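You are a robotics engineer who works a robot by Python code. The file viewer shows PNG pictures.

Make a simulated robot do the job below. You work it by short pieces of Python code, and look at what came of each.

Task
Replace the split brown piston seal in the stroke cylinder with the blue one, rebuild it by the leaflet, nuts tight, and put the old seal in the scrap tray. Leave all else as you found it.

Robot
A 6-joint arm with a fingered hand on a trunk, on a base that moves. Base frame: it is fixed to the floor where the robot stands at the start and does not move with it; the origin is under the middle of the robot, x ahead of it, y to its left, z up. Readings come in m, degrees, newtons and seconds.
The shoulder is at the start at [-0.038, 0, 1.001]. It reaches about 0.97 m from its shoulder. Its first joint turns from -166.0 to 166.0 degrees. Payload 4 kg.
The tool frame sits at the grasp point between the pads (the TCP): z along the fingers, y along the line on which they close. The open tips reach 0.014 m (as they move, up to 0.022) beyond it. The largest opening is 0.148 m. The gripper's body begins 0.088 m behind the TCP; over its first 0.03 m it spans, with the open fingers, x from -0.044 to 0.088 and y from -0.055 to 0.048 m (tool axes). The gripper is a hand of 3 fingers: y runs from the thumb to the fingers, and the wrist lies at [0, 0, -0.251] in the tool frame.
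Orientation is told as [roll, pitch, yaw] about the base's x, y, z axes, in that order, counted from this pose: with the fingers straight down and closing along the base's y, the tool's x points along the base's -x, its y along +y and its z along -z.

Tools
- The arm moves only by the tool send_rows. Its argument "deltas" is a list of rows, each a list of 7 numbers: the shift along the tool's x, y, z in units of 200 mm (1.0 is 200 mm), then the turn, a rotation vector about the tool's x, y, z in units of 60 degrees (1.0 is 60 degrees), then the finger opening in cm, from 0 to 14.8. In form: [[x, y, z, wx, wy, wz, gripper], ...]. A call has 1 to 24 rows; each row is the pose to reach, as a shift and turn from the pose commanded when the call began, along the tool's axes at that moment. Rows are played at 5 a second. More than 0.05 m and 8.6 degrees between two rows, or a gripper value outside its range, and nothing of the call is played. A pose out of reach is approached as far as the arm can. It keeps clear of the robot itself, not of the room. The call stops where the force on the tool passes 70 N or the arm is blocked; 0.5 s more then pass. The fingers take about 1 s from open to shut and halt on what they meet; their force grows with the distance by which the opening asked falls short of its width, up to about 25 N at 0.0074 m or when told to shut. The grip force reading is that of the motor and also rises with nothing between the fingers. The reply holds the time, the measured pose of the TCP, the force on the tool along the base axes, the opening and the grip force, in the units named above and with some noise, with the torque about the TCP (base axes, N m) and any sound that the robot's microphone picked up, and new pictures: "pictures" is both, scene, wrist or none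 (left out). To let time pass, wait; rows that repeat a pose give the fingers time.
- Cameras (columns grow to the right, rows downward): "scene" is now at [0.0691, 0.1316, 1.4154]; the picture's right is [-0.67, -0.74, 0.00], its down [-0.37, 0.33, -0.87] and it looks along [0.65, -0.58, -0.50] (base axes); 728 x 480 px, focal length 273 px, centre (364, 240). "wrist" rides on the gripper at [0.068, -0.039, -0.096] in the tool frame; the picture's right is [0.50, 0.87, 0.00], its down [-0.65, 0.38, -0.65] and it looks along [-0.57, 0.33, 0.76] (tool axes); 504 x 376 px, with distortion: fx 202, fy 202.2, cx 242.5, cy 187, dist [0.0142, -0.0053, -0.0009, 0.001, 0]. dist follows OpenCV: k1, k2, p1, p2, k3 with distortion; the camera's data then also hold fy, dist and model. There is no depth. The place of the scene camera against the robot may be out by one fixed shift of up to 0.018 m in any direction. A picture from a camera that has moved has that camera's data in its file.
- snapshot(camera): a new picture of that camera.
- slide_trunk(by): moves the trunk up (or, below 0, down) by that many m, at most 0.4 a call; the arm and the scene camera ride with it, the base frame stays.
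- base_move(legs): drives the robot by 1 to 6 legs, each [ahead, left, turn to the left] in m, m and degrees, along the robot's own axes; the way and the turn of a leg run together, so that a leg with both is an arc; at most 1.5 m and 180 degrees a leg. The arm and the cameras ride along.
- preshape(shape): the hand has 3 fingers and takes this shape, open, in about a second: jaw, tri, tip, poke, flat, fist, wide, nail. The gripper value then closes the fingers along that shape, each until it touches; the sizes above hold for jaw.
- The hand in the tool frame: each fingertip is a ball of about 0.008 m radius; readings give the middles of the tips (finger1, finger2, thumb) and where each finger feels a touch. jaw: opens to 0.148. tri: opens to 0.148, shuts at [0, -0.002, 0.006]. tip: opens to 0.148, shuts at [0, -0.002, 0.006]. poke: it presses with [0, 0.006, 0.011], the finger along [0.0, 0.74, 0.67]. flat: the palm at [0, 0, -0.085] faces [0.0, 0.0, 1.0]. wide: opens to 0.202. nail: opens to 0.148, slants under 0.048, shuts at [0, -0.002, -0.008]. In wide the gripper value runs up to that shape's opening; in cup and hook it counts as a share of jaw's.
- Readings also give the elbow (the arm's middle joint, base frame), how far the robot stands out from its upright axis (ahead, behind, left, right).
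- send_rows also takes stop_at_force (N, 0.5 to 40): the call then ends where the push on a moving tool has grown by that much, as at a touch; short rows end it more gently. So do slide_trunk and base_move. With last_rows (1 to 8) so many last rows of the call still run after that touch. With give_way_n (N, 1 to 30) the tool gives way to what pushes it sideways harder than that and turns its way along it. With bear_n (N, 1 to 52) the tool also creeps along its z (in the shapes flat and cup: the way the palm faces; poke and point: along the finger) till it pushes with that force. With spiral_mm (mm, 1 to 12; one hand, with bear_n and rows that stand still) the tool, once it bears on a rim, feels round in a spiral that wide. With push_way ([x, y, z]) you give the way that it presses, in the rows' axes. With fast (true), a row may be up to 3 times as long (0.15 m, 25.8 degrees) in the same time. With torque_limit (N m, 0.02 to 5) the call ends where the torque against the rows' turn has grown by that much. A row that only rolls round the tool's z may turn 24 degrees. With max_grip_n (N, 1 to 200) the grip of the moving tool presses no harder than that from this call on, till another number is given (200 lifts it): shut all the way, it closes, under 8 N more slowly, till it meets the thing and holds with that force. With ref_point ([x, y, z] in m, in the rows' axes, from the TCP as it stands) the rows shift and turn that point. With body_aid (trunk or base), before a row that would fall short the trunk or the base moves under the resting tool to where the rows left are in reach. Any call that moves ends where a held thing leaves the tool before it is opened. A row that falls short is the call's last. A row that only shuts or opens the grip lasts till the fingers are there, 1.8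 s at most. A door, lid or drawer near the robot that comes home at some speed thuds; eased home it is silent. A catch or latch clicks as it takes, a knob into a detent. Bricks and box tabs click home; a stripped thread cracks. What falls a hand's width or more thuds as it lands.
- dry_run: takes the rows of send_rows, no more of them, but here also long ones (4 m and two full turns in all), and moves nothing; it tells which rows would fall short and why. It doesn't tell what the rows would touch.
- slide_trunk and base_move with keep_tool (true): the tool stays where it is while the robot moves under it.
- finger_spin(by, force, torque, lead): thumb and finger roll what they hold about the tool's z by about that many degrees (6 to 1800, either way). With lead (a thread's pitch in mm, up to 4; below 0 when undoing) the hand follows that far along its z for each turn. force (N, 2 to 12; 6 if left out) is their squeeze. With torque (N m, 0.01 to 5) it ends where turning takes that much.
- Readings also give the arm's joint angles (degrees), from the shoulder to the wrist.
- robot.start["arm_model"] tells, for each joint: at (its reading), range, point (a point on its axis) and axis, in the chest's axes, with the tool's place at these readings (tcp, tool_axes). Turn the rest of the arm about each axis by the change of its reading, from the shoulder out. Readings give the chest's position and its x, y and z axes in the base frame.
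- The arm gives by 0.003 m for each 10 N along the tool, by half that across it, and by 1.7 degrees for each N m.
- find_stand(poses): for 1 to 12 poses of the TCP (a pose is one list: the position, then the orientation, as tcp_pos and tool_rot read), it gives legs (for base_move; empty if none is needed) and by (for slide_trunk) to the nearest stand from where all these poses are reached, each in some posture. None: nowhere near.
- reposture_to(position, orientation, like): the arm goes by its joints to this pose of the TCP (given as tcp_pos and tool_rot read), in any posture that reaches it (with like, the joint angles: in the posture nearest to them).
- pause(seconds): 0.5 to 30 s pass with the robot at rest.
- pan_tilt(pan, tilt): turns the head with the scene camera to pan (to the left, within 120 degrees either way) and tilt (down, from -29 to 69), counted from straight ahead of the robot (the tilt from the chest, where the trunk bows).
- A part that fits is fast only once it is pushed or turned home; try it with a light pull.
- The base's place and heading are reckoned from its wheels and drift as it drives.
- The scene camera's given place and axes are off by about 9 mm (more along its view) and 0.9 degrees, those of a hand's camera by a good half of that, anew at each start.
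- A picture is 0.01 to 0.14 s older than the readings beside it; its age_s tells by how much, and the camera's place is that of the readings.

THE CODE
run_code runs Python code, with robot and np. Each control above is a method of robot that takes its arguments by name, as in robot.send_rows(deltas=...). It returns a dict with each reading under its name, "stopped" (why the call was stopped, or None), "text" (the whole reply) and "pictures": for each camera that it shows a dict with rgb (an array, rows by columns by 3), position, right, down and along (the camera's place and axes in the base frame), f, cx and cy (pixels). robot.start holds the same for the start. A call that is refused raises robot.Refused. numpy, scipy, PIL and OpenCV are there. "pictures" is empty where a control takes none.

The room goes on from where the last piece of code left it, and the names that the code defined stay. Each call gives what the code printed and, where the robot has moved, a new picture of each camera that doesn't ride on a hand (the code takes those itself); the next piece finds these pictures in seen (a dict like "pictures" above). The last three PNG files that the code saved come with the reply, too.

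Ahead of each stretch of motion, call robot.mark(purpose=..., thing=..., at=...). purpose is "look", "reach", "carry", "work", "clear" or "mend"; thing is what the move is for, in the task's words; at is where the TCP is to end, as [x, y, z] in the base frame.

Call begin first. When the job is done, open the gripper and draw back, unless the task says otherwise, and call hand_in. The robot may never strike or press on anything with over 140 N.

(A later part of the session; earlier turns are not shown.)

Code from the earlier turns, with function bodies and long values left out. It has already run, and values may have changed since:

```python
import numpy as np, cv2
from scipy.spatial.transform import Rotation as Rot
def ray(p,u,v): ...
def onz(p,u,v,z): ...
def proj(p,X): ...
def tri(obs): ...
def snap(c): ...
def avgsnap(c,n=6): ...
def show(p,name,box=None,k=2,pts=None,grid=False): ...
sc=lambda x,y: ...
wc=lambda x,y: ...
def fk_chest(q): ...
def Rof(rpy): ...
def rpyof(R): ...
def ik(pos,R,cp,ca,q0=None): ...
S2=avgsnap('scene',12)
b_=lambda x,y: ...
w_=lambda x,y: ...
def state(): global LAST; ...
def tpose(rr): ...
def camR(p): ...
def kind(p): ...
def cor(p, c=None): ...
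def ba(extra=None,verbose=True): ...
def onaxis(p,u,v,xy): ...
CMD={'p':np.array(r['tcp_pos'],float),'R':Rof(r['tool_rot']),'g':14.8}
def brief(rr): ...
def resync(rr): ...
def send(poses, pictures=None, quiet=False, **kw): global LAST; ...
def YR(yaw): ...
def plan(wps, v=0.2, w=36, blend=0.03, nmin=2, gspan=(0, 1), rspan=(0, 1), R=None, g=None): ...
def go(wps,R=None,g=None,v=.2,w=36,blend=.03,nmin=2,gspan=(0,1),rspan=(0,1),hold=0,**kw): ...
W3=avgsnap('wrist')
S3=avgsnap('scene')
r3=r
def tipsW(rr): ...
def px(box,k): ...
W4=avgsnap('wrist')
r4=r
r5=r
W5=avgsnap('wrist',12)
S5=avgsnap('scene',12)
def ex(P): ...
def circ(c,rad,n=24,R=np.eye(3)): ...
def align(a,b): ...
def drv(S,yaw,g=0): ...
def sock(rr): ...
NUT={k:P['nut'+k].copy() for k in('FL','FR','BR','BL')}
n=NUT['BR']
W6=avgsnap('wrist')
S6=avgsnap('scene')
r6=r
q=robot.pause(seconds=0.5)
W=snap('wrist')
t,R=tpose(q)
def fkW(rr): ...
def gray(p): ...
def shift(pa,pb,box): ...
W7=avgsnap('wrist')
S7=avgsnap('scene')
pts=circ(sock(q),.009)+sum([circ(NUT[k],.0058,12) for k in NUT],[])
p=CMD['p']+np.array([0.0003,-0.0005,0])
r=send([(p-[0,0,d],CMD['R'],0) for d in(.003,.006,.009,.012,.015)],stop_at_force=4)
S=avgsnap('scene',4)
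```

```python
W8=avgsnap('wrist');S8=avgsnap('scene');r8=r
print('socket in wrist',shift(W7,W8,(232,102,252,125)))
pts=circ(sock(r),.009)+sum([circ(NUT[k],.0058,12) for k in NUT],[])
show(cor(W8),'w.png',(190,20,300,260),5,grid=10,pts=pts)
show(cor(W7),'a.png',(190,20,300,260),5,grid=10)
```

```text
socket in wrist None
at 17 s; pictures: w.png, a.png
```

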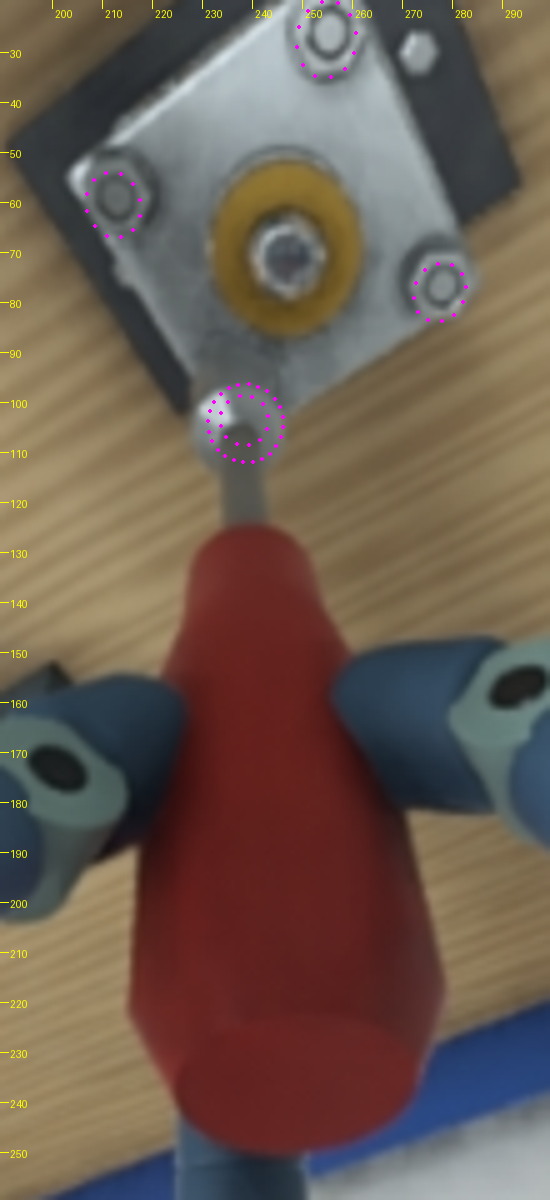

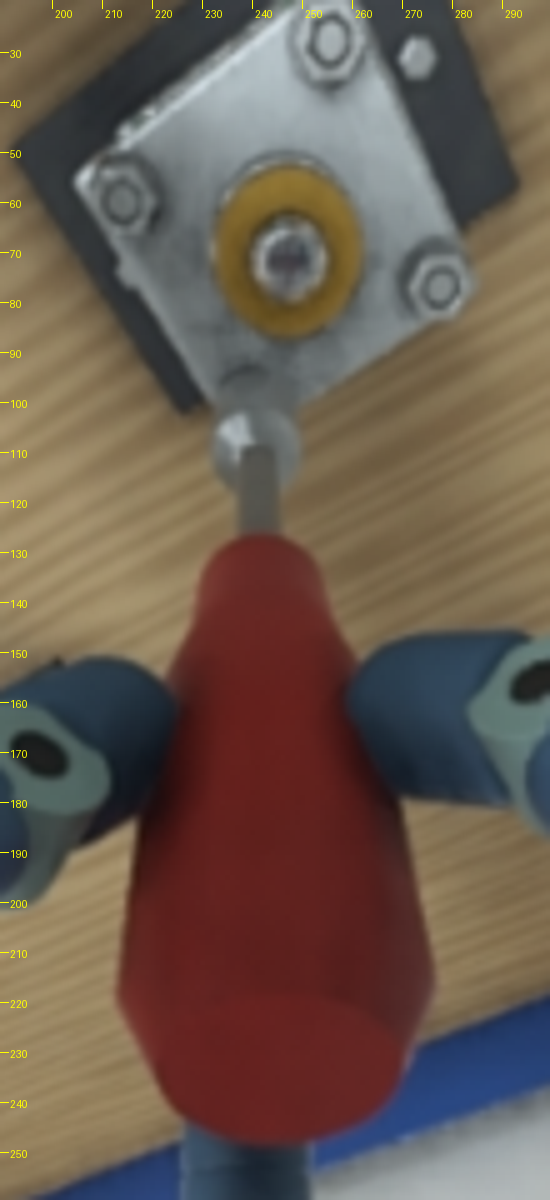

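```python
def enh(p,box,lo=2,hi=98):
    q=dict(p);a=p['rgb'].astype(float);c=a[box[1]:box[3],box[0]:box[2]];l,h=np.percentile(c,lo),np.percentile(c,hi)
    q['rgb']=np.clip((a-l)/(h-l)*255,0,255).astype(np.uint8);return q
W8=avgsnap('wrist',16);S8=avgsnap('scene',16)
b=(215,75,265,130);show(cor(enh(W8,b)),'w.png',b,18,grid=5,pts=circ(n,.0058,12)+circ(n-[0,0,.011],.0075,12))
b=(430,152,465,195);show(cor(enh(S8,b)),'a.png',b,22,grid=5,pts=circ(n,.0058,12)+circ(n-[0,0,.011],.0075,12))
```

```text
at 17 s; pictures: w.png, a.png
```

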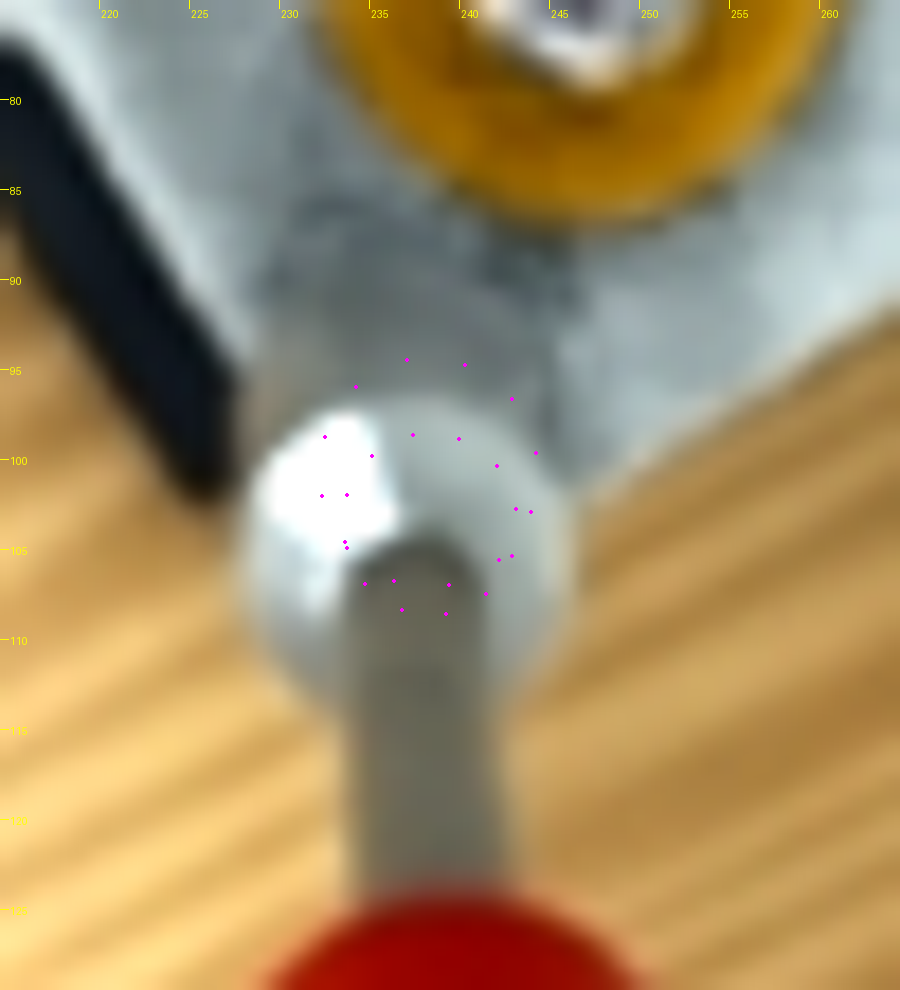

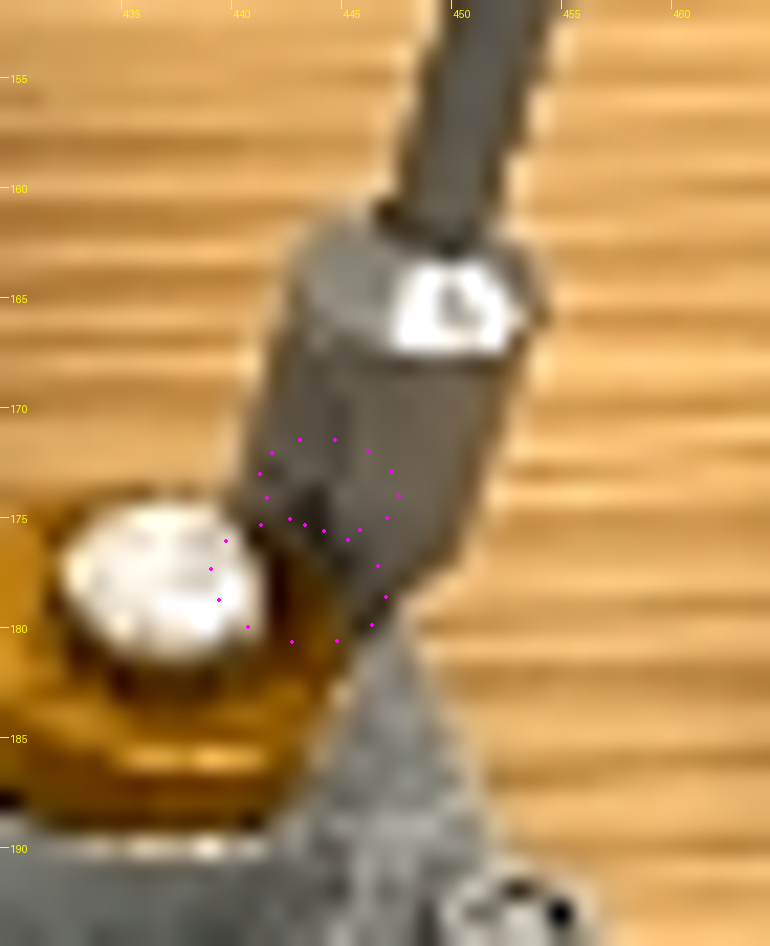

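```python
def cam_from(rr,W):
    return W
def drv_axis(W,S,rr,wt,st,wtop,stop):
    t,R=tpose(rr)
    X,e=tri([(cor(W),*wt),(cor(S),*st)]);Y,e2=tri([(cor(W),*wtop),(cor(S),*stop)])
    return R.T@(X-t),R.T@(Y-t),X,Y,e,e2
show(S8,'a.png',(455,45,505,85),14,grid=5)
show(W8,'w.png',(210,210,285,260),10,grid=5)
X,e=tri([(cor(W8),237.1,105.7),(cor(S8),448.4,164.4)]);t,R=tpose(r8);print(X,X-n,e,R.T@(X-t))
```

```text
[ 0.6469 -0.4951  1.0388] [-0.0058  0.0026  0.0268] [0.0002, 0.0002] [ 0.0007 -0.004   0.1266]
at 17 s; pictures: a.png, w.png
```

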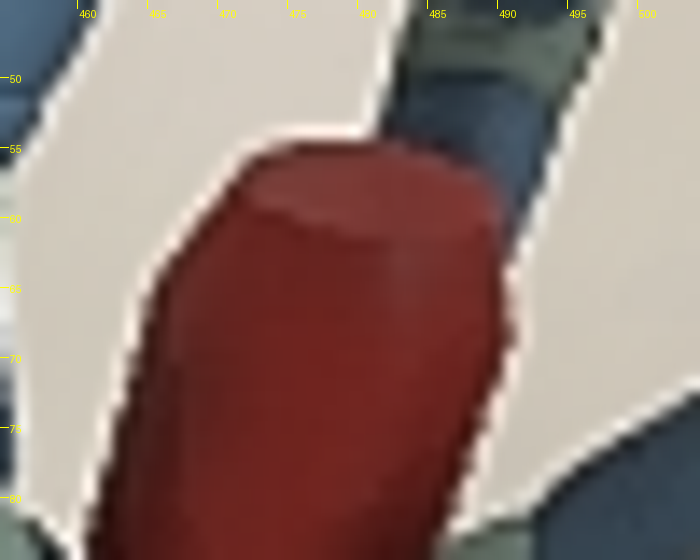

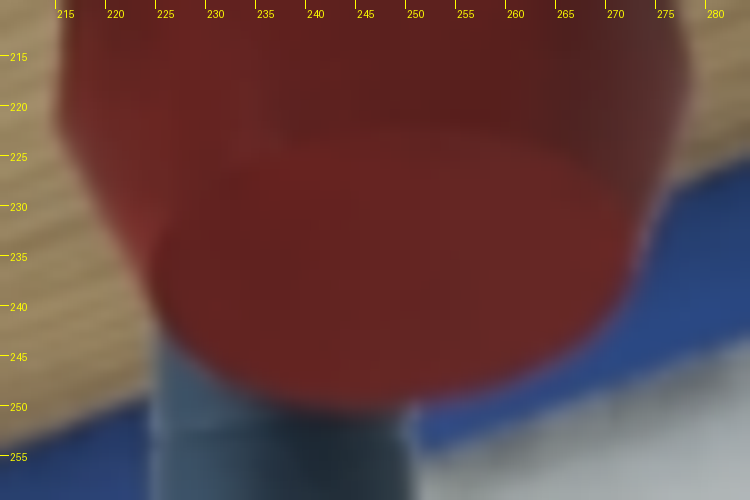

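```python
a,b_t,X,Y,e,e2=drv_axis(W8,S8,r8,(237.1,105.7),(448.4,164.4),(248.5,237.3),(481.2,58));print(a,b_t,e2)
AX=a-b_t;SK=a+AX/np.linalg.norm(AX)*.0243;print(AX,SK,sock(r8)-n)
p,R,_=drv(n+[0,0,.0045],-70)
robot.mark(purpose='mend',thing='set the driver socket over the back right nut',at=p.tolist())
r=go([p],R=R,v=.03,nmin=3,hold=3);print(sock(r)-n)
W9=avgsnap('wrist',10);S9=avgsnap('scene',10);r9=r
def dview(W,S,n,rr):
    pts=circ(n,.0058,12)+circ(sock(rr),.009)+circ(sock(rr)+[0,0,.0243],.009)
    u,v=proj(cor(W),n)[0];b=(int(u-45),int(v-30),int(u+45),int(v+30));show(cor(enh(W,b)),'w.png',b,12,grid=5,pts=pts+sum([circ(NUT[k],.0058,12) for k in NUT],[]))
    u,v=proj(cor(S),n)[0];b=(int(u-18),int(v-24),int(u+18),int(v+14));show(cor(enh(S,b)),'a.png',b,20,grid=5,pts=pts)
dview(W9,S9,n,r)
```

```text
[ 0.0007 -0.004   0.1266] [ 0.0016  0.0031 -0.0386] [0.0014, 0.0014]
[-0.0009 -0.0071  0.1652] [ 0.0006 -0.005   0.1509] [-0.0071  0.003   0.0025]
stopped: None | time_s=18.7 tcp_pos=[0.6532, -0.4987, 1.1659] tool_rot=[2.0, 0.1, -70.0] wrist_force=[0.7, 0.0, -1.3] wrist_torque=[-0.02, 0.02, -0.01] width=0.0276 finger_force=25.4 fingertips=[[0.0177, 0.0084, 0.0037], [-0.0136, 0.0056, 0.0039], [-0.0005, -0.014, 0.0032]] joint angles=[2.9, 1.5, 0.0, 73.8, 1.7, 91.7, -31.1]
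    mean force: [0.3, -0.37, -1.51] | touch: [[0.0171, 0.0078, 0.0059], [-0.0119, 0.0047, 0.007], [0.0004, -0.0127, 0.0027]] | joints allow a turn about the tool's z of: [200.0, -140.0]
[ 0.0004 -0.0001  0.0029]
at 19 s; pictures: scene, w.png, a.png
```

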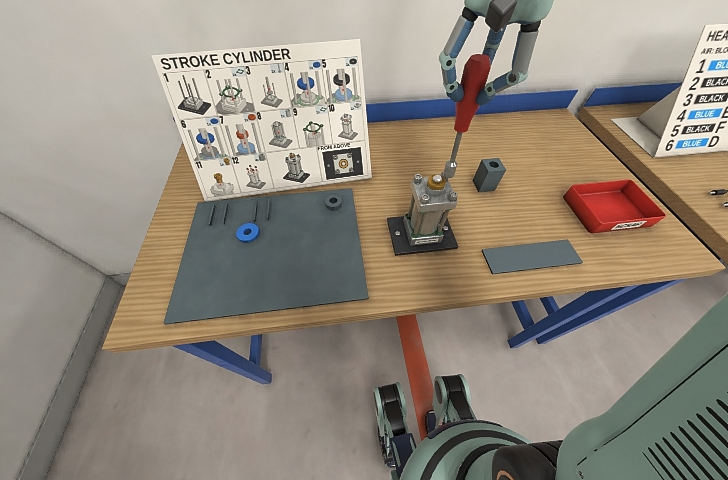

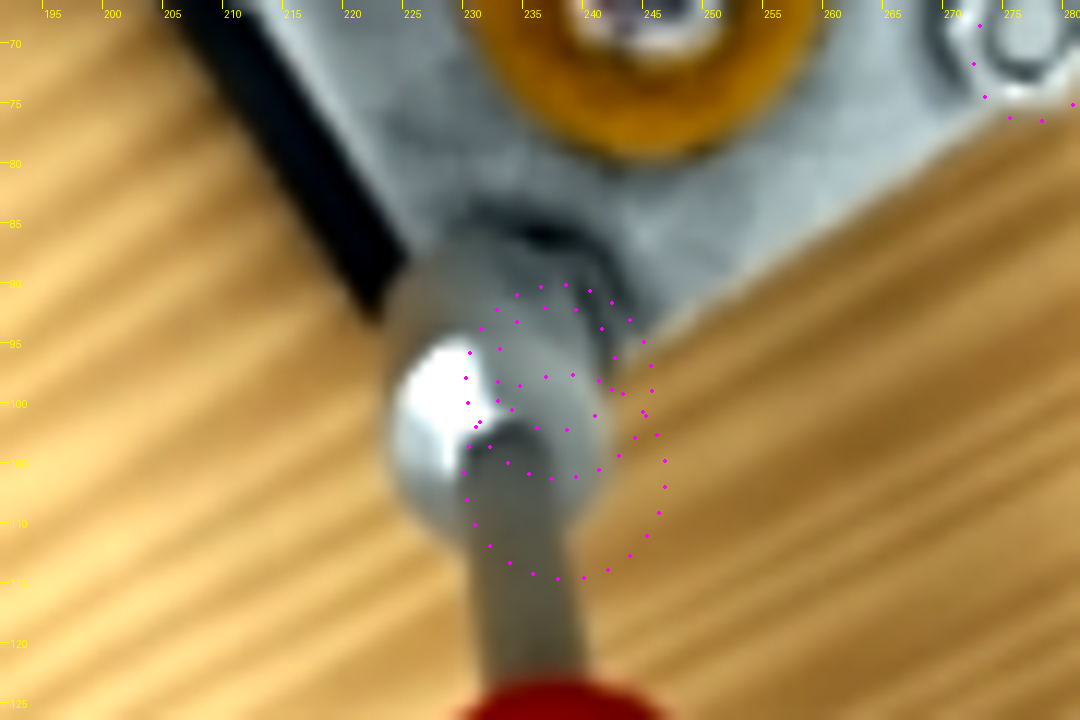

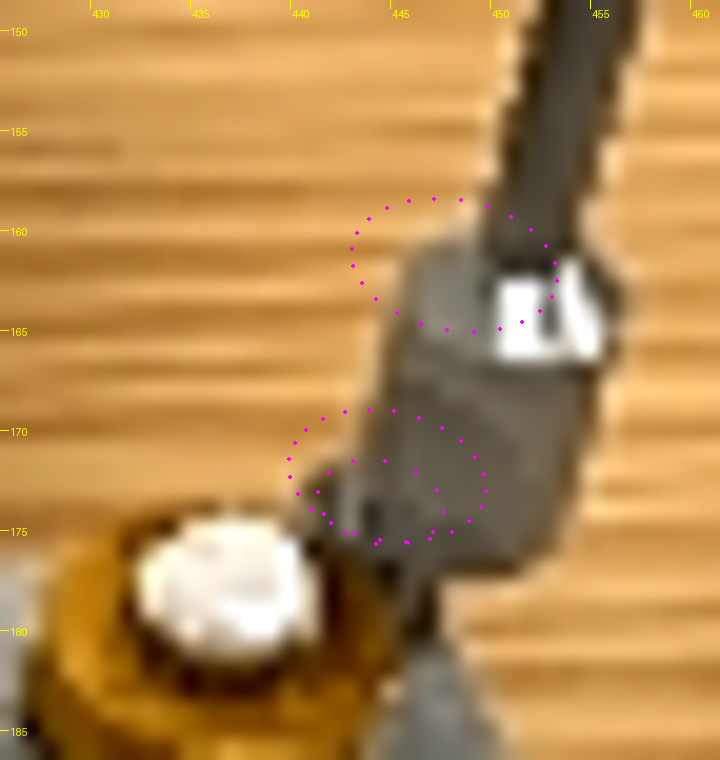

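```python
W=avgsnap('wrist',6);S=avgsnap('scene',6)
print(shift(W9,W,(222,94,244,120)))
show(W,'w.png',(120,60,380,290),4,grid=20)
show(S,'a.png',(425,0,555,200),6,grid=20)
show(S7,'b.png',(425,0,555,200),6,grid=20)
```

```text
(array([-0.0099,  0.0019], dtype=float32), 1.0)
at 19 s; pictures: w.png, a.png, b.png
```

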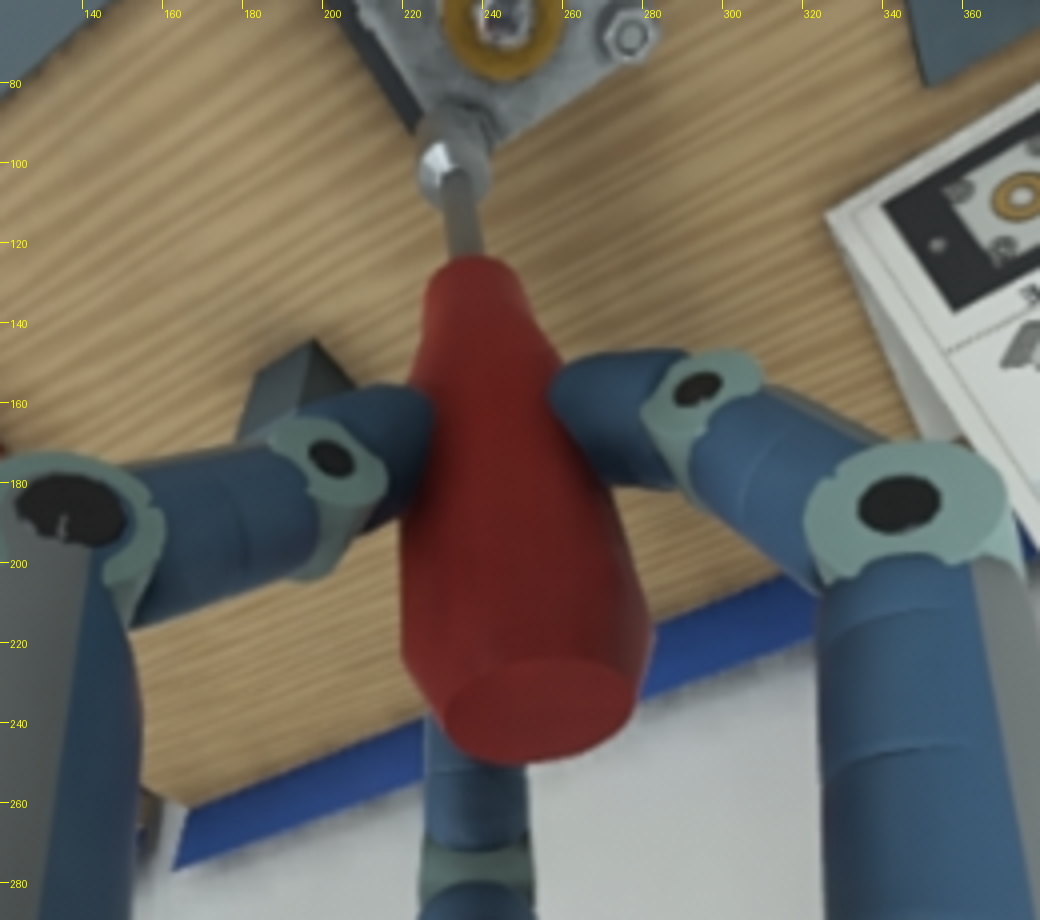

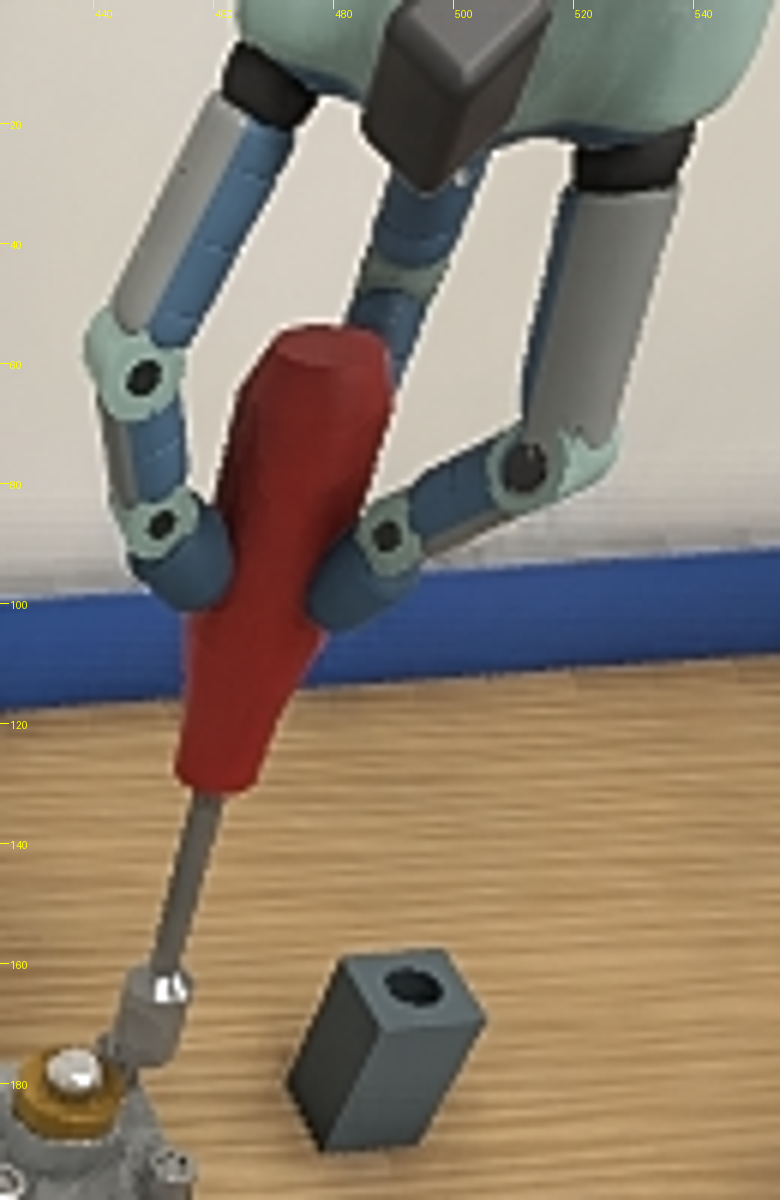

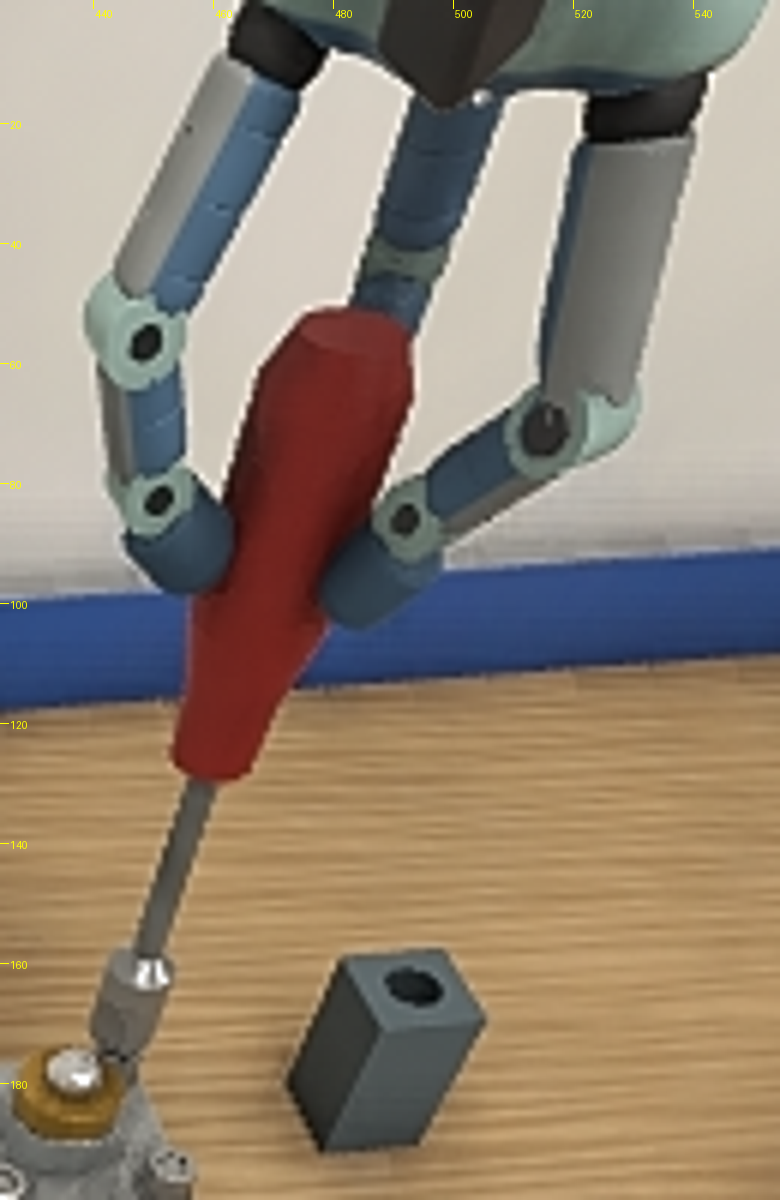

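```python
q=robot.pause(seconds=1.0);brief(q)
W=avgsnap('wrist',10);S=avgsnap('scene',10)
print('socket',shift(W9,W,(222,94,244,120)),'top',shift(W9,W,(215,205,290,255)),'cyl',shift(W9,W,(200,10,290,80)))
dview(W,S,n,q)
```

```text
stopped: None | time_s=19.7 tcp_pos=[0.6533, -0.4987, 1.1658] tool_rot=[2.0, 0.1, -70.0] wrist_force=[-0.5, -0.2, -1.0] wrist_torque=[0.02, 0.04, 0.02] width=0.0276 finger_force=24.8 fingertips=[[0.0177, 0.0084, 0.0037], [-0.0136, 0.0056, 0.0039], [-0.0005, -0.014, 0.0032]] joint angles=[2.9, 1.5, 0.0, 73.8, 1.8, 91.7, -31.1]
    mean force: [0.05, -0.12, -1.18] | touch: [[0.0175, 0.0084, 0.0058], [-0.0123, 0.0051, 0.007], [0.0001, -0.0119, 0.0029]]
socket (array([0.0005, 0.0055], dtype=float32), 1.0) top (array([0.0049, 0.0229], dtype=float32), 1.0) cyl (array([-0.0107,  0.0468], dtype=float32), 0.999)
at 20 s; pictures: scene, w.png, a.png
```

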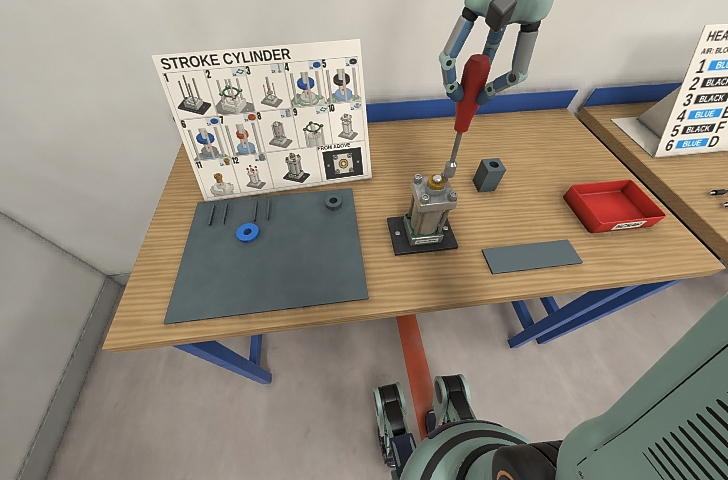

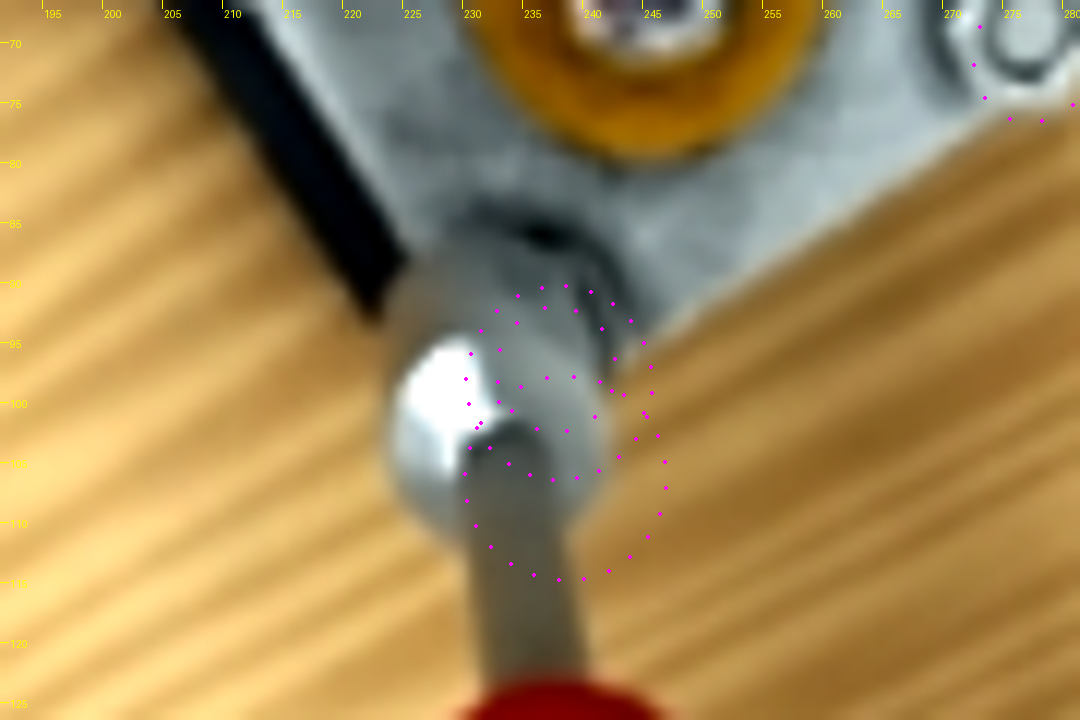

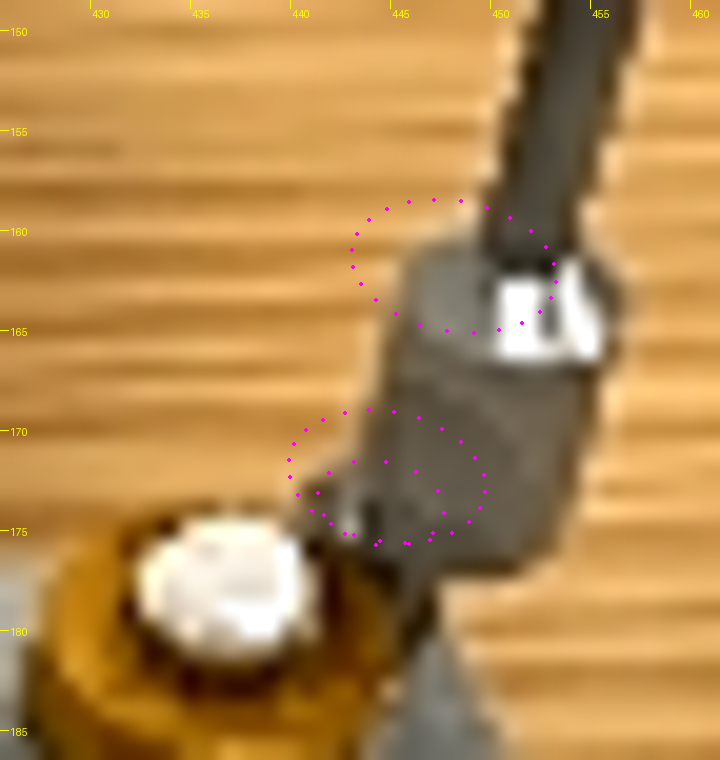

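```python
from scipy.ndimage import map_coordinates,gaussian_filter
from scipy.optimize import minimize
def chan(p,ch):
    a=p['rgb'].astype(float)
    return {'g':a.mean(2),'y':a[...,0]-a[...,2],'b':a[...,2]-a[...,0],'gr':a[...,1]-(a[...,0]+a[...,2])/2,'r':a[...,0]-a[...,1]}[ch]
def samp(I,uv): return map_coordinates(I,[uv[:,1],uv[:,0]],order=3,mode='nearest',prefilter=False)
def ringscore(p,I,c,rad,mode,dr,n=48,R=np.eye(3),sel=None):
    a=proj(p,circ(c,rad-dr,n,R));m=proj(p,circ(c,rad,n,R));b=proj(p,circ(c,rad+dr,n,R))
    if sel is not None:
        k=sel(m);a,m,b=a[k],m[k],b[k]
    def sc(d):
        A,B=samp(I,a+d),samp(I,b+d)
        if mode=='in': x=A-B
        elif mode=='out': x=B-A
        elif mode=='abs': x=np.abs(A-B)
        elif mode=='dark': x=np.minimum(A,B)-samp(I,m+d)
        return np.mean(np.sign(x)*np.sqrt(np.abs(x)+1)-np.sign(x))
    return sc
def best(sc,rng=5):
    g=np.arange(-rng,rng+.01,.5);v=[(sc(np.array([a,b])),a,b) for a in g for b in g];_,a,b=max(v)
    o=minimize(lambda d:-sc(d),[a,b],method='Nelder-Mead',options=dict(xatol=.01,fatol=1e-4,initial_simplex=[[a,b],[a+.3,b],[a,b+.3]]))
    return o.x,-o.fun
def ringfit(p,c,rad,mode,ch='g',dr=.001,rng=5,**kw):
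    d,s=best(ringscore(p,chan(p,ch),c,rad,mode,dr,**kw),rng);return proj(p,c)[0]+d,d,s
C0=np.mean(list(NUT.values()),0);print(C0)
for nm,Wx in dict(W5=W5,W6=W6,W7=W7,W8=W8,W9=W).items():
    print(nm,[ringfit(cor(Wx),NUT[k],.0036,'dark',dr=.0013)[1].round(2) for k in('FL','FR','BL')])
for rad in(.0135,.014,.0145,.015):
    a=ringfit(cor(W5),[C0[0],C0[1],1.023],rad,'in','y');b=ringfit(cor(S5),[C0[0],C0[1],1.022],rad,'in','y');print(rad,a,b)
```

```text
[ 0.6311 -0.4684  1.0121]
W5 [array([0.27, 0.13]), array([ 0.2 , -0.02]), array([ 0.07, -0.  ])]
W6 [array([-0.53, -2.22]), array([-0.54, -2.12]), array([-0.66, -1.85])]
W7 [array([ 0.68, -0.68]), array([ 0.84, -0.79]), array([ 0.44, -0.78])]
W8 [array([ 0.69, -1.52]), array([ 0.6 , -1.44]), array([ 0.58, -1.29])]
W9 [array([-0.59, -1.77]), array([-0.41, -1.9 ]), array([-0.73, -1.84])]
0.0135 (array([256.3688,  64.8534]), array([0.3641, 0.6858]), np.float64(3.084759942227729)) (array([434.9991, 184.9152]), array([-1.2043,  4.3671]), np.float64(2.4957337435232354))
0.014 (array([256.3481,  64.4412]), array([0.3434, 0.2736]), np.float64(4.061896736892176)) (array([434.9192, 184.7778]), array([-1.2842,  4.2297]), np.float64(2.4698204231693177))
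0.0145 (array([256.2686,  64.2225]), array([0.2639, 0.0549]), np.float64(4.890674297780569)) (array([434.8424, 184.666 ]), array([-1.361 ,  4.1179]), np.float64(2.409734801229447))
0.015 (array([256.2169,  64.1566]), array([ 0.2122, -0.011 ]), np.float64(5.4828279680791665)) (array([434.9585, 184.5452]), array([-1.2449,  3.9971]), np.float64(2.3082337426847777))
at 20 s; pictures: none, as the robot has not moved
```

```python
def rotfix(p,X,d):
    # turn the camera so that X projects d pixels further on
    uv=proj(p,X)[0];_,d0=ray(p,*uv);_,d1=ray(p,*(uv+d));A=align(d1,d0);q=dict(p)
    for k in('right','down','along'): q[k]=A@p[k]
    return q
def fixcam(W,keys):
    p=cor(W);ds=[];ks=[]
    for k in keys:
        u,v=proj(p,NUT[k])[0]
        if 8<v<368 and 8<u<496:
            _,d,s=ringfit(p,NUT[k],.0036,'dark',dr=.0013)
            if s>.8: ds.append(d);ks.append(k)
    d=np.median(ds,0);print('cam shift',ks,np.round(ds,1).tolist())
    return rotfix(p,np.mean([NUT[k] for k in ks],0),d)
def sockfit(p,rr,rng=8):
    t,R=tpose(rr);c=t+R@(SK-AX/np.linalg.norm(AX)*.0243)
    uv,d,s=ringfit(p,c,.0095,'in','g',dr=.001,rng=rng,sel=lambda m:(m[:,1]<m[:,1].mean()+4));print('socket top px',uv,d,round(s,2))
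    return uv
Wc=fixcam(W,['FL','FR','BL']);uv=sockfit(Wc,q)
X,e=tri([(Wc,*uv),(cor(S),451.2,163.6)]);Y,e2=tri([(Wc,254.5,238.4),(cor(S),479.7,57.2)]);print(X,Y,e,e2)
t,R=tpose(q);print(R.T@(X-t),R.T@(Y-t))
X=onz(Wc,*uv,t[2]-.1268);Y=onz(Wc,254.5,238.4,t[2]+.040);print(X,Y,R.T@(X-t),R.T@(Y-t))
```

```text
cam shift ['FL', 'FR', 'BL'] [[-0.6, -1.8], [-0.4, -1.9], [-0.7, -1.8]]
socket top px [233.6692 102.8368] [-4.6677 -2.3562] 3.8
[ 0.6479 -0.5004  1.0389] [ 0.6517 -0.4933  1.2069] [0.0007, 0.0007] [0.0006, 0.0006]
[ 0.     -0.0101  0.1266] [ 0.0057  0.0017 -0.041 ]
[ 0.6483 -0.4998  1.039 ] [ 0.6536 -0.4939  1.2058] [ 0.0004 -0.0095  0.1265] [ 0.0045  0.0033 -0.0399]
at 20 s; pictures: none, as the robot has not moved
```

```python
a=np.array([0.0002,-0.0098,0.1266]);b_t=np.array([0.005,0.0025,-0.0405])
AX=a-b_t;SK=a+AX/np.linalg.norm(AX)*.0243;print(SK,sock(q)-n)
resync(q)
p,R,_=drv(n+[0,0,.004],-70)
r=go([p],R=R,v=.03,nmin=3,hold=3);print(sock(r)-n)
def dcheck(rr,k):
    W=avgsnap('wrist',8);S=avgsnap('scene',6);Wc=fixcam(W,[j for j in NUT if j!=k]);uv=sockfit(Wc,rr)
    t,R=tpose(rr);st=t+R@(SK-AX/np.linalg.norm(AX)*.0243);X=onz(Wc,*uv,st[2]);B=X+R@AX/np.linalg.norm(AX)*.0243
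    n=NUT[k];print('socket bottom - nut',B-n)
    pts=circ(n,.0058,12)+circ(B,.0093)+circ(X,.0093)
    u,v=proj(Wc,n)[0];b=(int(u-45),max(0,int(v-30)),int(u+45),int(v+30));show(enh(Wc,b),'w.png',b,10,grid=5,pts=pts+sum([circ(NUT[j],.0036,12) for j in NUT if j!=k],[]))
    u,v=proj(cor(S),n)[0];b=(int(u-18),int(v-24),int(u+18),int(v+14));show(cor(enh(S,b)),'a.png',b,16,grid=5,pts=pts)
    return B-n
e=dcheck(r,'BR')
```

```text
[-0.0005 -0.0116  0.1508] [-0.0052 -0.0034  0.0026]
stopped: None | time_s=21.0 tcp_pos=[0.6525, -0.5001, 1.1668] tool_rot=[4.5, 1.8, -70.2] wrist_force=[0.5, 0.2, -1.8] wrist_torque=[0.01, -0.02, -0.01] width=0.0276 finger_force=24.7 fingertips=[[0.0177, 0.0084, 0.0037], [-0.0136, 0.0056, 0.0039], [-0.0002, -0.0143, 0.0017]] joint angles=[5.0, 0.9, 0.0, 74.4, 4.9, 90.6, -32.9]
    mean force: [0.06, -0.19, -1.06] | touch: [[0.0172, 0.0079, 0.006], [-0.0119, 0.0054, 0.0076], [-0.0002, -0.012, 0.0024]] | joints allow a turn about the tool's z of: [200.0, -140.0]
[-0.0014  0.0017  0.0035]
cam shift ['FL', 'FR', 'BL'] [[0.1, -0.5], [0.3, -0.8], [0.1, -0.8]]
socket top px [233.3873 103.4324] [0.3029 2.6031] 3.54
socket bottom - nut [0.0009 0.0001 0.0035]
at 21 s; pictures: scene, w.png, a.png
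```

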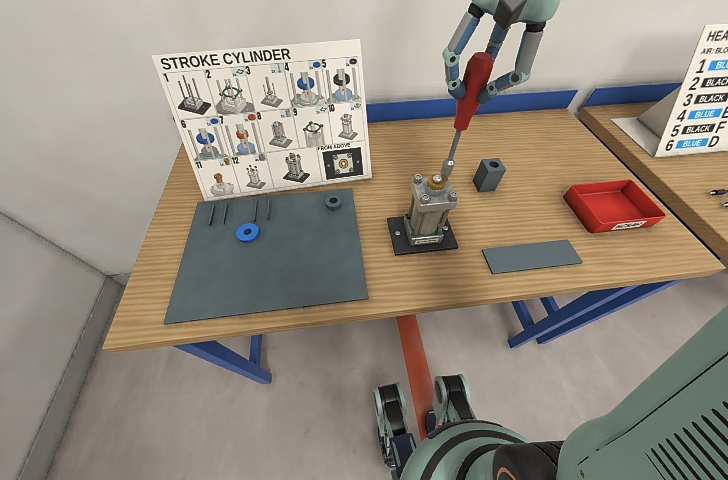

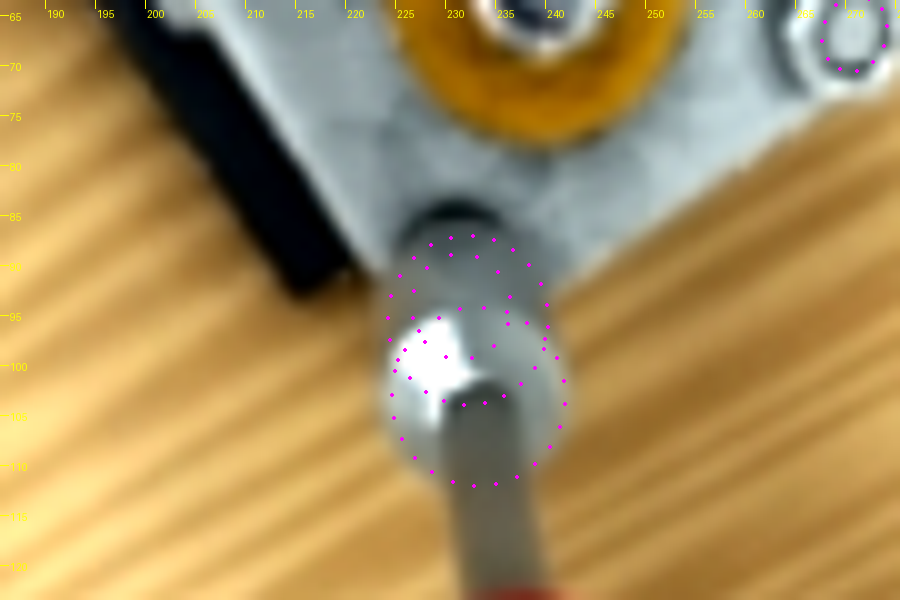

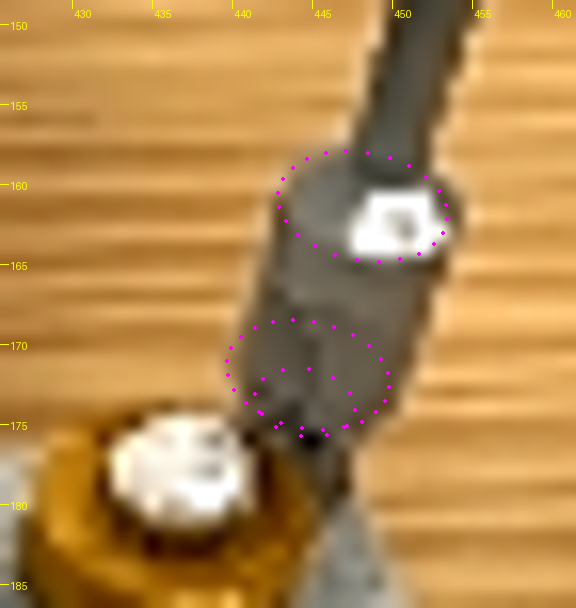

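```python
rel=[]
for rr,Wx in((r3,W3),(r4,W4),(r5,W5),(r6,W6),(r8,W8),(r9,W9),(q,W)):
    t,R=tpose(rr);rel.append((R.T@(Wx['position']-t),R.T@camR(Wx)))
MP=np.mean([x[0] for x in rel],0);MR=Rot.from_matrix([x[1] for x in rel]).mean().as_matrix();print(MP,MR)
def toolcam():
    p={k:W5[k] for k in('f','fy','cx','cy','dist')};p['position']=MP;p['right'],p['down'],p['along']=MR.T;return cor(p)
a=onz(toolcam(),233.2,103.2,.1268);b_t=onz(toolcam(),254.5,238.4,-.040);print(a,b_t)
AX=a-b_t;SK=a+AX/np.linalg.norm(AX)*.0243;print(SK)
def turn_poses(ang,step=6,shift=(0,0,0),pre=0,post=0,g=0,about=None,dz=0):
    # turn about the upright through the socket (or about), from the commanded pose
    c=CMD['p']+CMD['R']@(SK if about is None else about);nn=int(np.ceil(abs(ang)/step));out=[(CMD['p']+shift,CMD['R'],g)]*pre
    for k in range(1,nn+1):
        A=Rot.from_euler('z',ang*k/nn,degrees=True).as_matrix();out.append((c+shift+A@(CMD['p']-c)+[0,0,dz*k/nn],A@CMD['R'],g))
    return out+[out[-1]]*post
def downway(): return (CMD['R'].T@np.array([0,0,-1.])).tolist()
robot.mark(purpose='work',thing='loosen the back right nut with the driver',at=(CMD['p']-[0,0,.011]).tolist())
r=send(turn_poses(66,step=4.4,shift=np.array([-.0005,.0002,0]),pre=4),bear_n=3,push_way=downway(),torque_limit=.15);print(sock(r)-n)
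e=dcheck(r,'BR')
```

```text
[ 0.068  -0.0386 -0.0964] [[ 0.4997 -0.656  -0.5657]
 [ 0.8662  0.3778  0.3271]
 [-0.0009 -0.6535  0.7569]]
[ 0.0003 -0.0097  0.1268] [ 0.0041  0.0045 -0.04  ]
[-0.0002 -0.0118  0.151 ]
stopped: stopped in row 15: the torque grew by the amount asked; the commanded pose is now the measured one | time_s=24.4 tcp_pos=[0.6544, -0.4977, 1.1624] tool_rot=[4.7, 1.0, -30.0] wrist_force=[0.9, 0.4, 0.1] wrist_torque=[0.05, -0.08, -0.14] width=0.0257 finger_force=24.6 fingertips=[[0.0165, 0.011, 0.0041], [-0.0139, 0.0059, 0.004], [-0.0005, -0.013, 0.0034]] joint angles=[5.1, 2.6, 0.0, 72.9, 5.8, 92.8, -73.1]
    touch: [[0.0171, 0.008, 0.0081], [-0.0109, 0.0065, 0.0082], [-0.0004, -0.0119, 0.0031]] | joints allow a turn about the tool's z of: [240.0, -90.0] | stopped in row 15: the torque grew by the amount asked; the commanded pose is now the measured one
[-0.0001  0.0018 -0.0011]
cam shift ['FL', 'FR', 'BL'] [[1.7, 1.8], [2.3, 1.8], [1.3, 1.0]]
socket top px [235.0056 103.6572] [-1.2077  0.0856] 4.17
socket bottom - nut [-0.      0.0005 -0.0011]
at 24 s; pictures: scene, w.png, a.png
```

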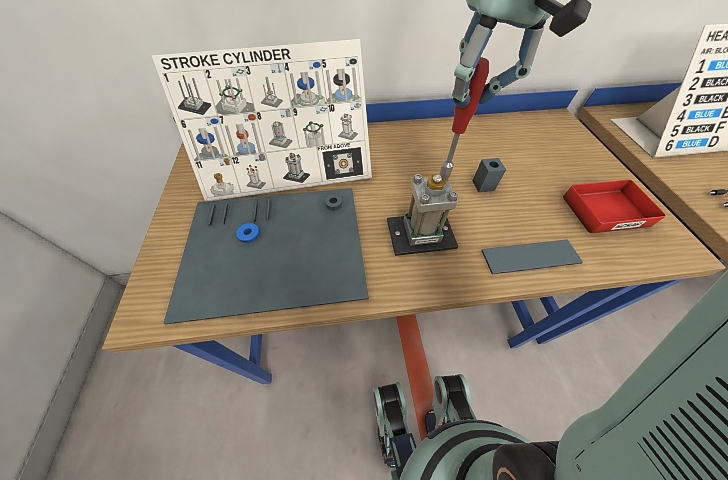

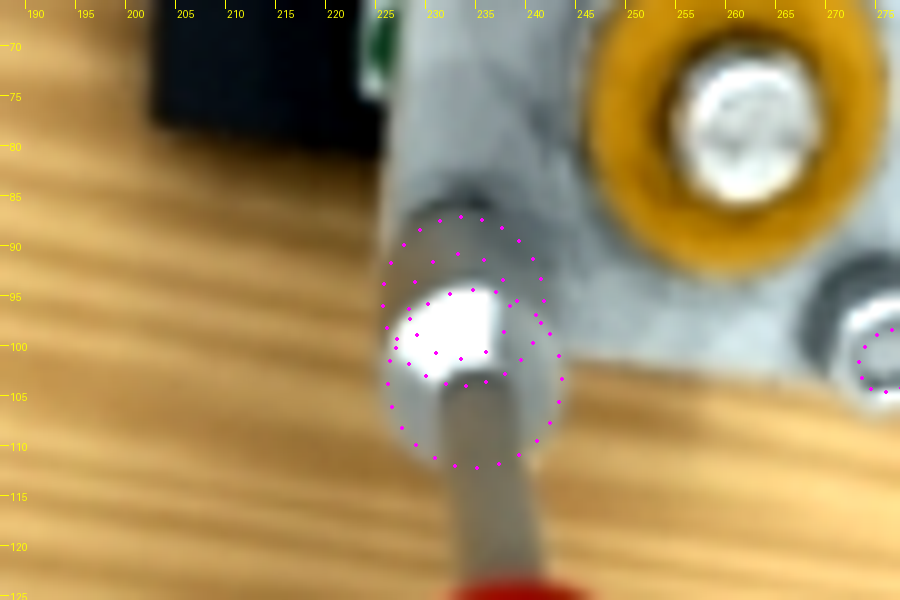

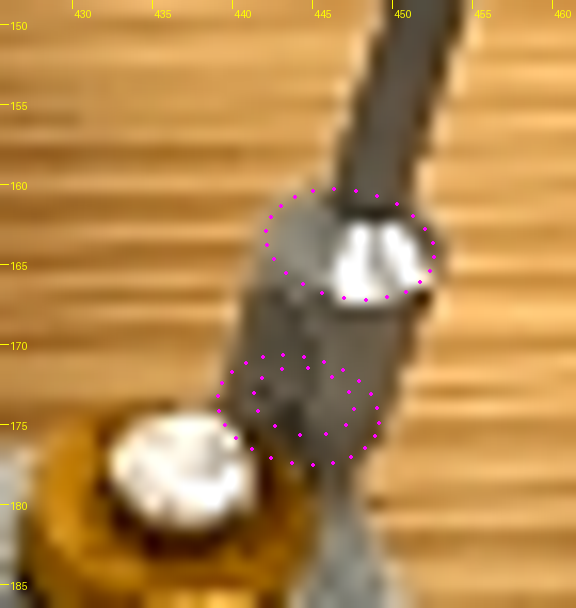

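```python
r=send(turn_poses(-3,step=1.5,post=4),bear_n=4,push_way=downway());print(sock(r)-n)
e=dcheck(r,'BR')
```

```text
stopped: None | time_s=25.8 tcp_pos=[0.654, -0.4984, 1.1614] tool_rot=[4.4, 1.0, -32.9] wrist_force=[-0.8, 0.5, 0.8] wrist_torque=[0.11, 0.03, -0.09] width=0.0257 finger_force=24.8 fingertips=[[0.0177, 0.0104, 0.0036], [-0.0137, 0.0066, 0.0038], [-0.0005, -0.013, 0.0034]] joint angles=[5.0, 2.4, 0.0, 73.3, 5.5, 92.4, -70.0]
    mean force: [0.2, 0.89, 1.69] | touch: [[0.0173, 0.0082, 0.0081], [-0.0109, 0.0071, 0.0068], [0.0004, -0.0121, 0.0027]] | joints allow a turn about the tool's z of: [240.0, -100.0]
[-0.0008  0.0005 -0.0021]
cam shift ['FL', 'FR', 'BL'] [[2.0, 1.5], [2.6, 1.6], [1.7, 1.1]]
socket top px [235.4564 103.6403] [-0.1998  0.643 ] 4.11
socket bottom - nut [-0.0002  0.0002 -0.0021]
at 26 s; pictures: scene, w.png, a.png
```

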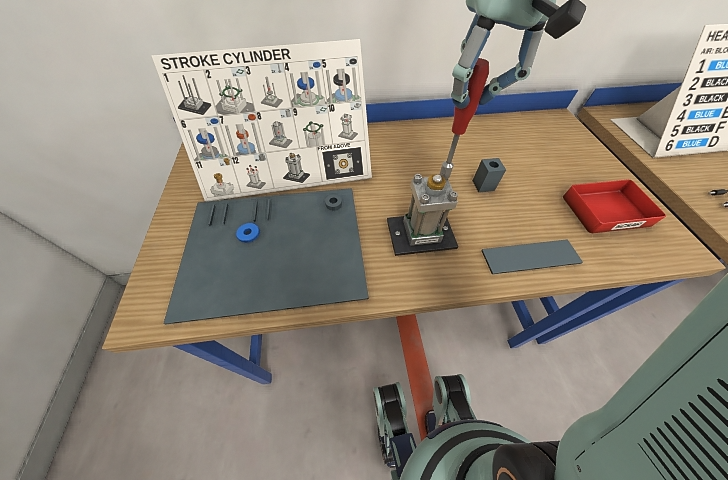

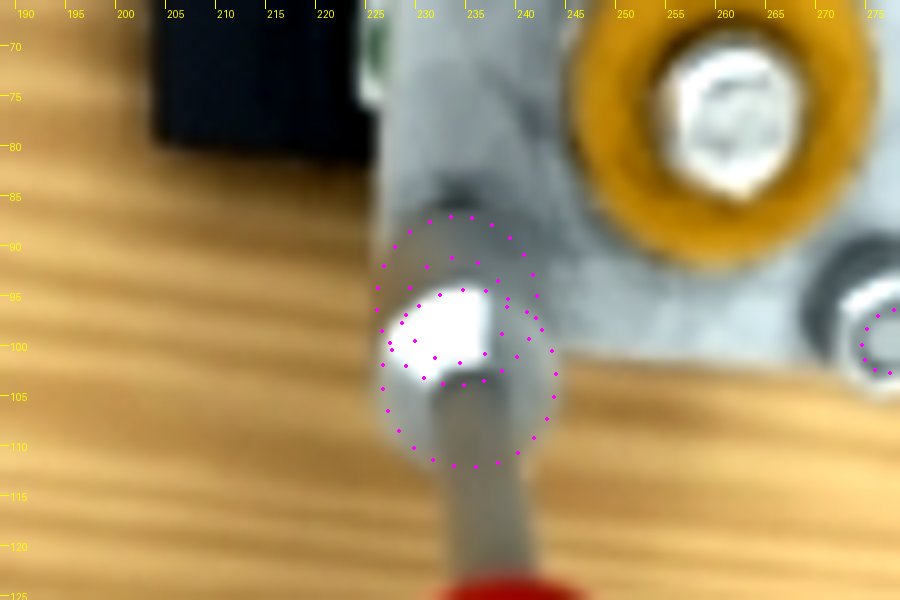

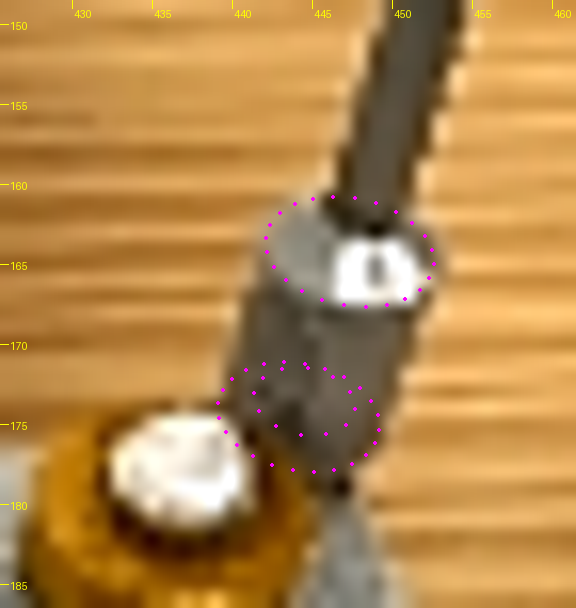

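```python
r=send(turn_poses(-4,step=1.4,post=4),bear_n=5,push_way=downway());print(sock(r)-n)
```

```text
stopped: None | time_s=27.5 tcp_pos=[0.6536, -0.4997, 1.1547] tool_rot=[4.5, 1.1, -36.5] wrist_force=[0.2, 0.7, 5.8] wrist_torque=[0.15, -0.03, 0.0] width=0.0255 finger_force=24.7 fingertips=[[0.0177, 0.0104, 0.0036], [-0.0131, 0.0076, 0.0037], [-0.0005, -0.013, 0.0034]] joint angles=[5.0, 2.2, 0.0, 74.8, 5.4, 90.9, -66.6]
    mean force: [-0.22, 0.85, 0.79] | touch: [[0.0157, 0.0095, 0.0085], [-0.0114, 0.0066, 0.0066], [-0.0003, -0.0123, 0.0024]] | joints allow a turn about the tool's z of: [230.0, -100.0]
[-0.0012 -0.0003 -0.0088]
at 28 s; pictures: scene
```

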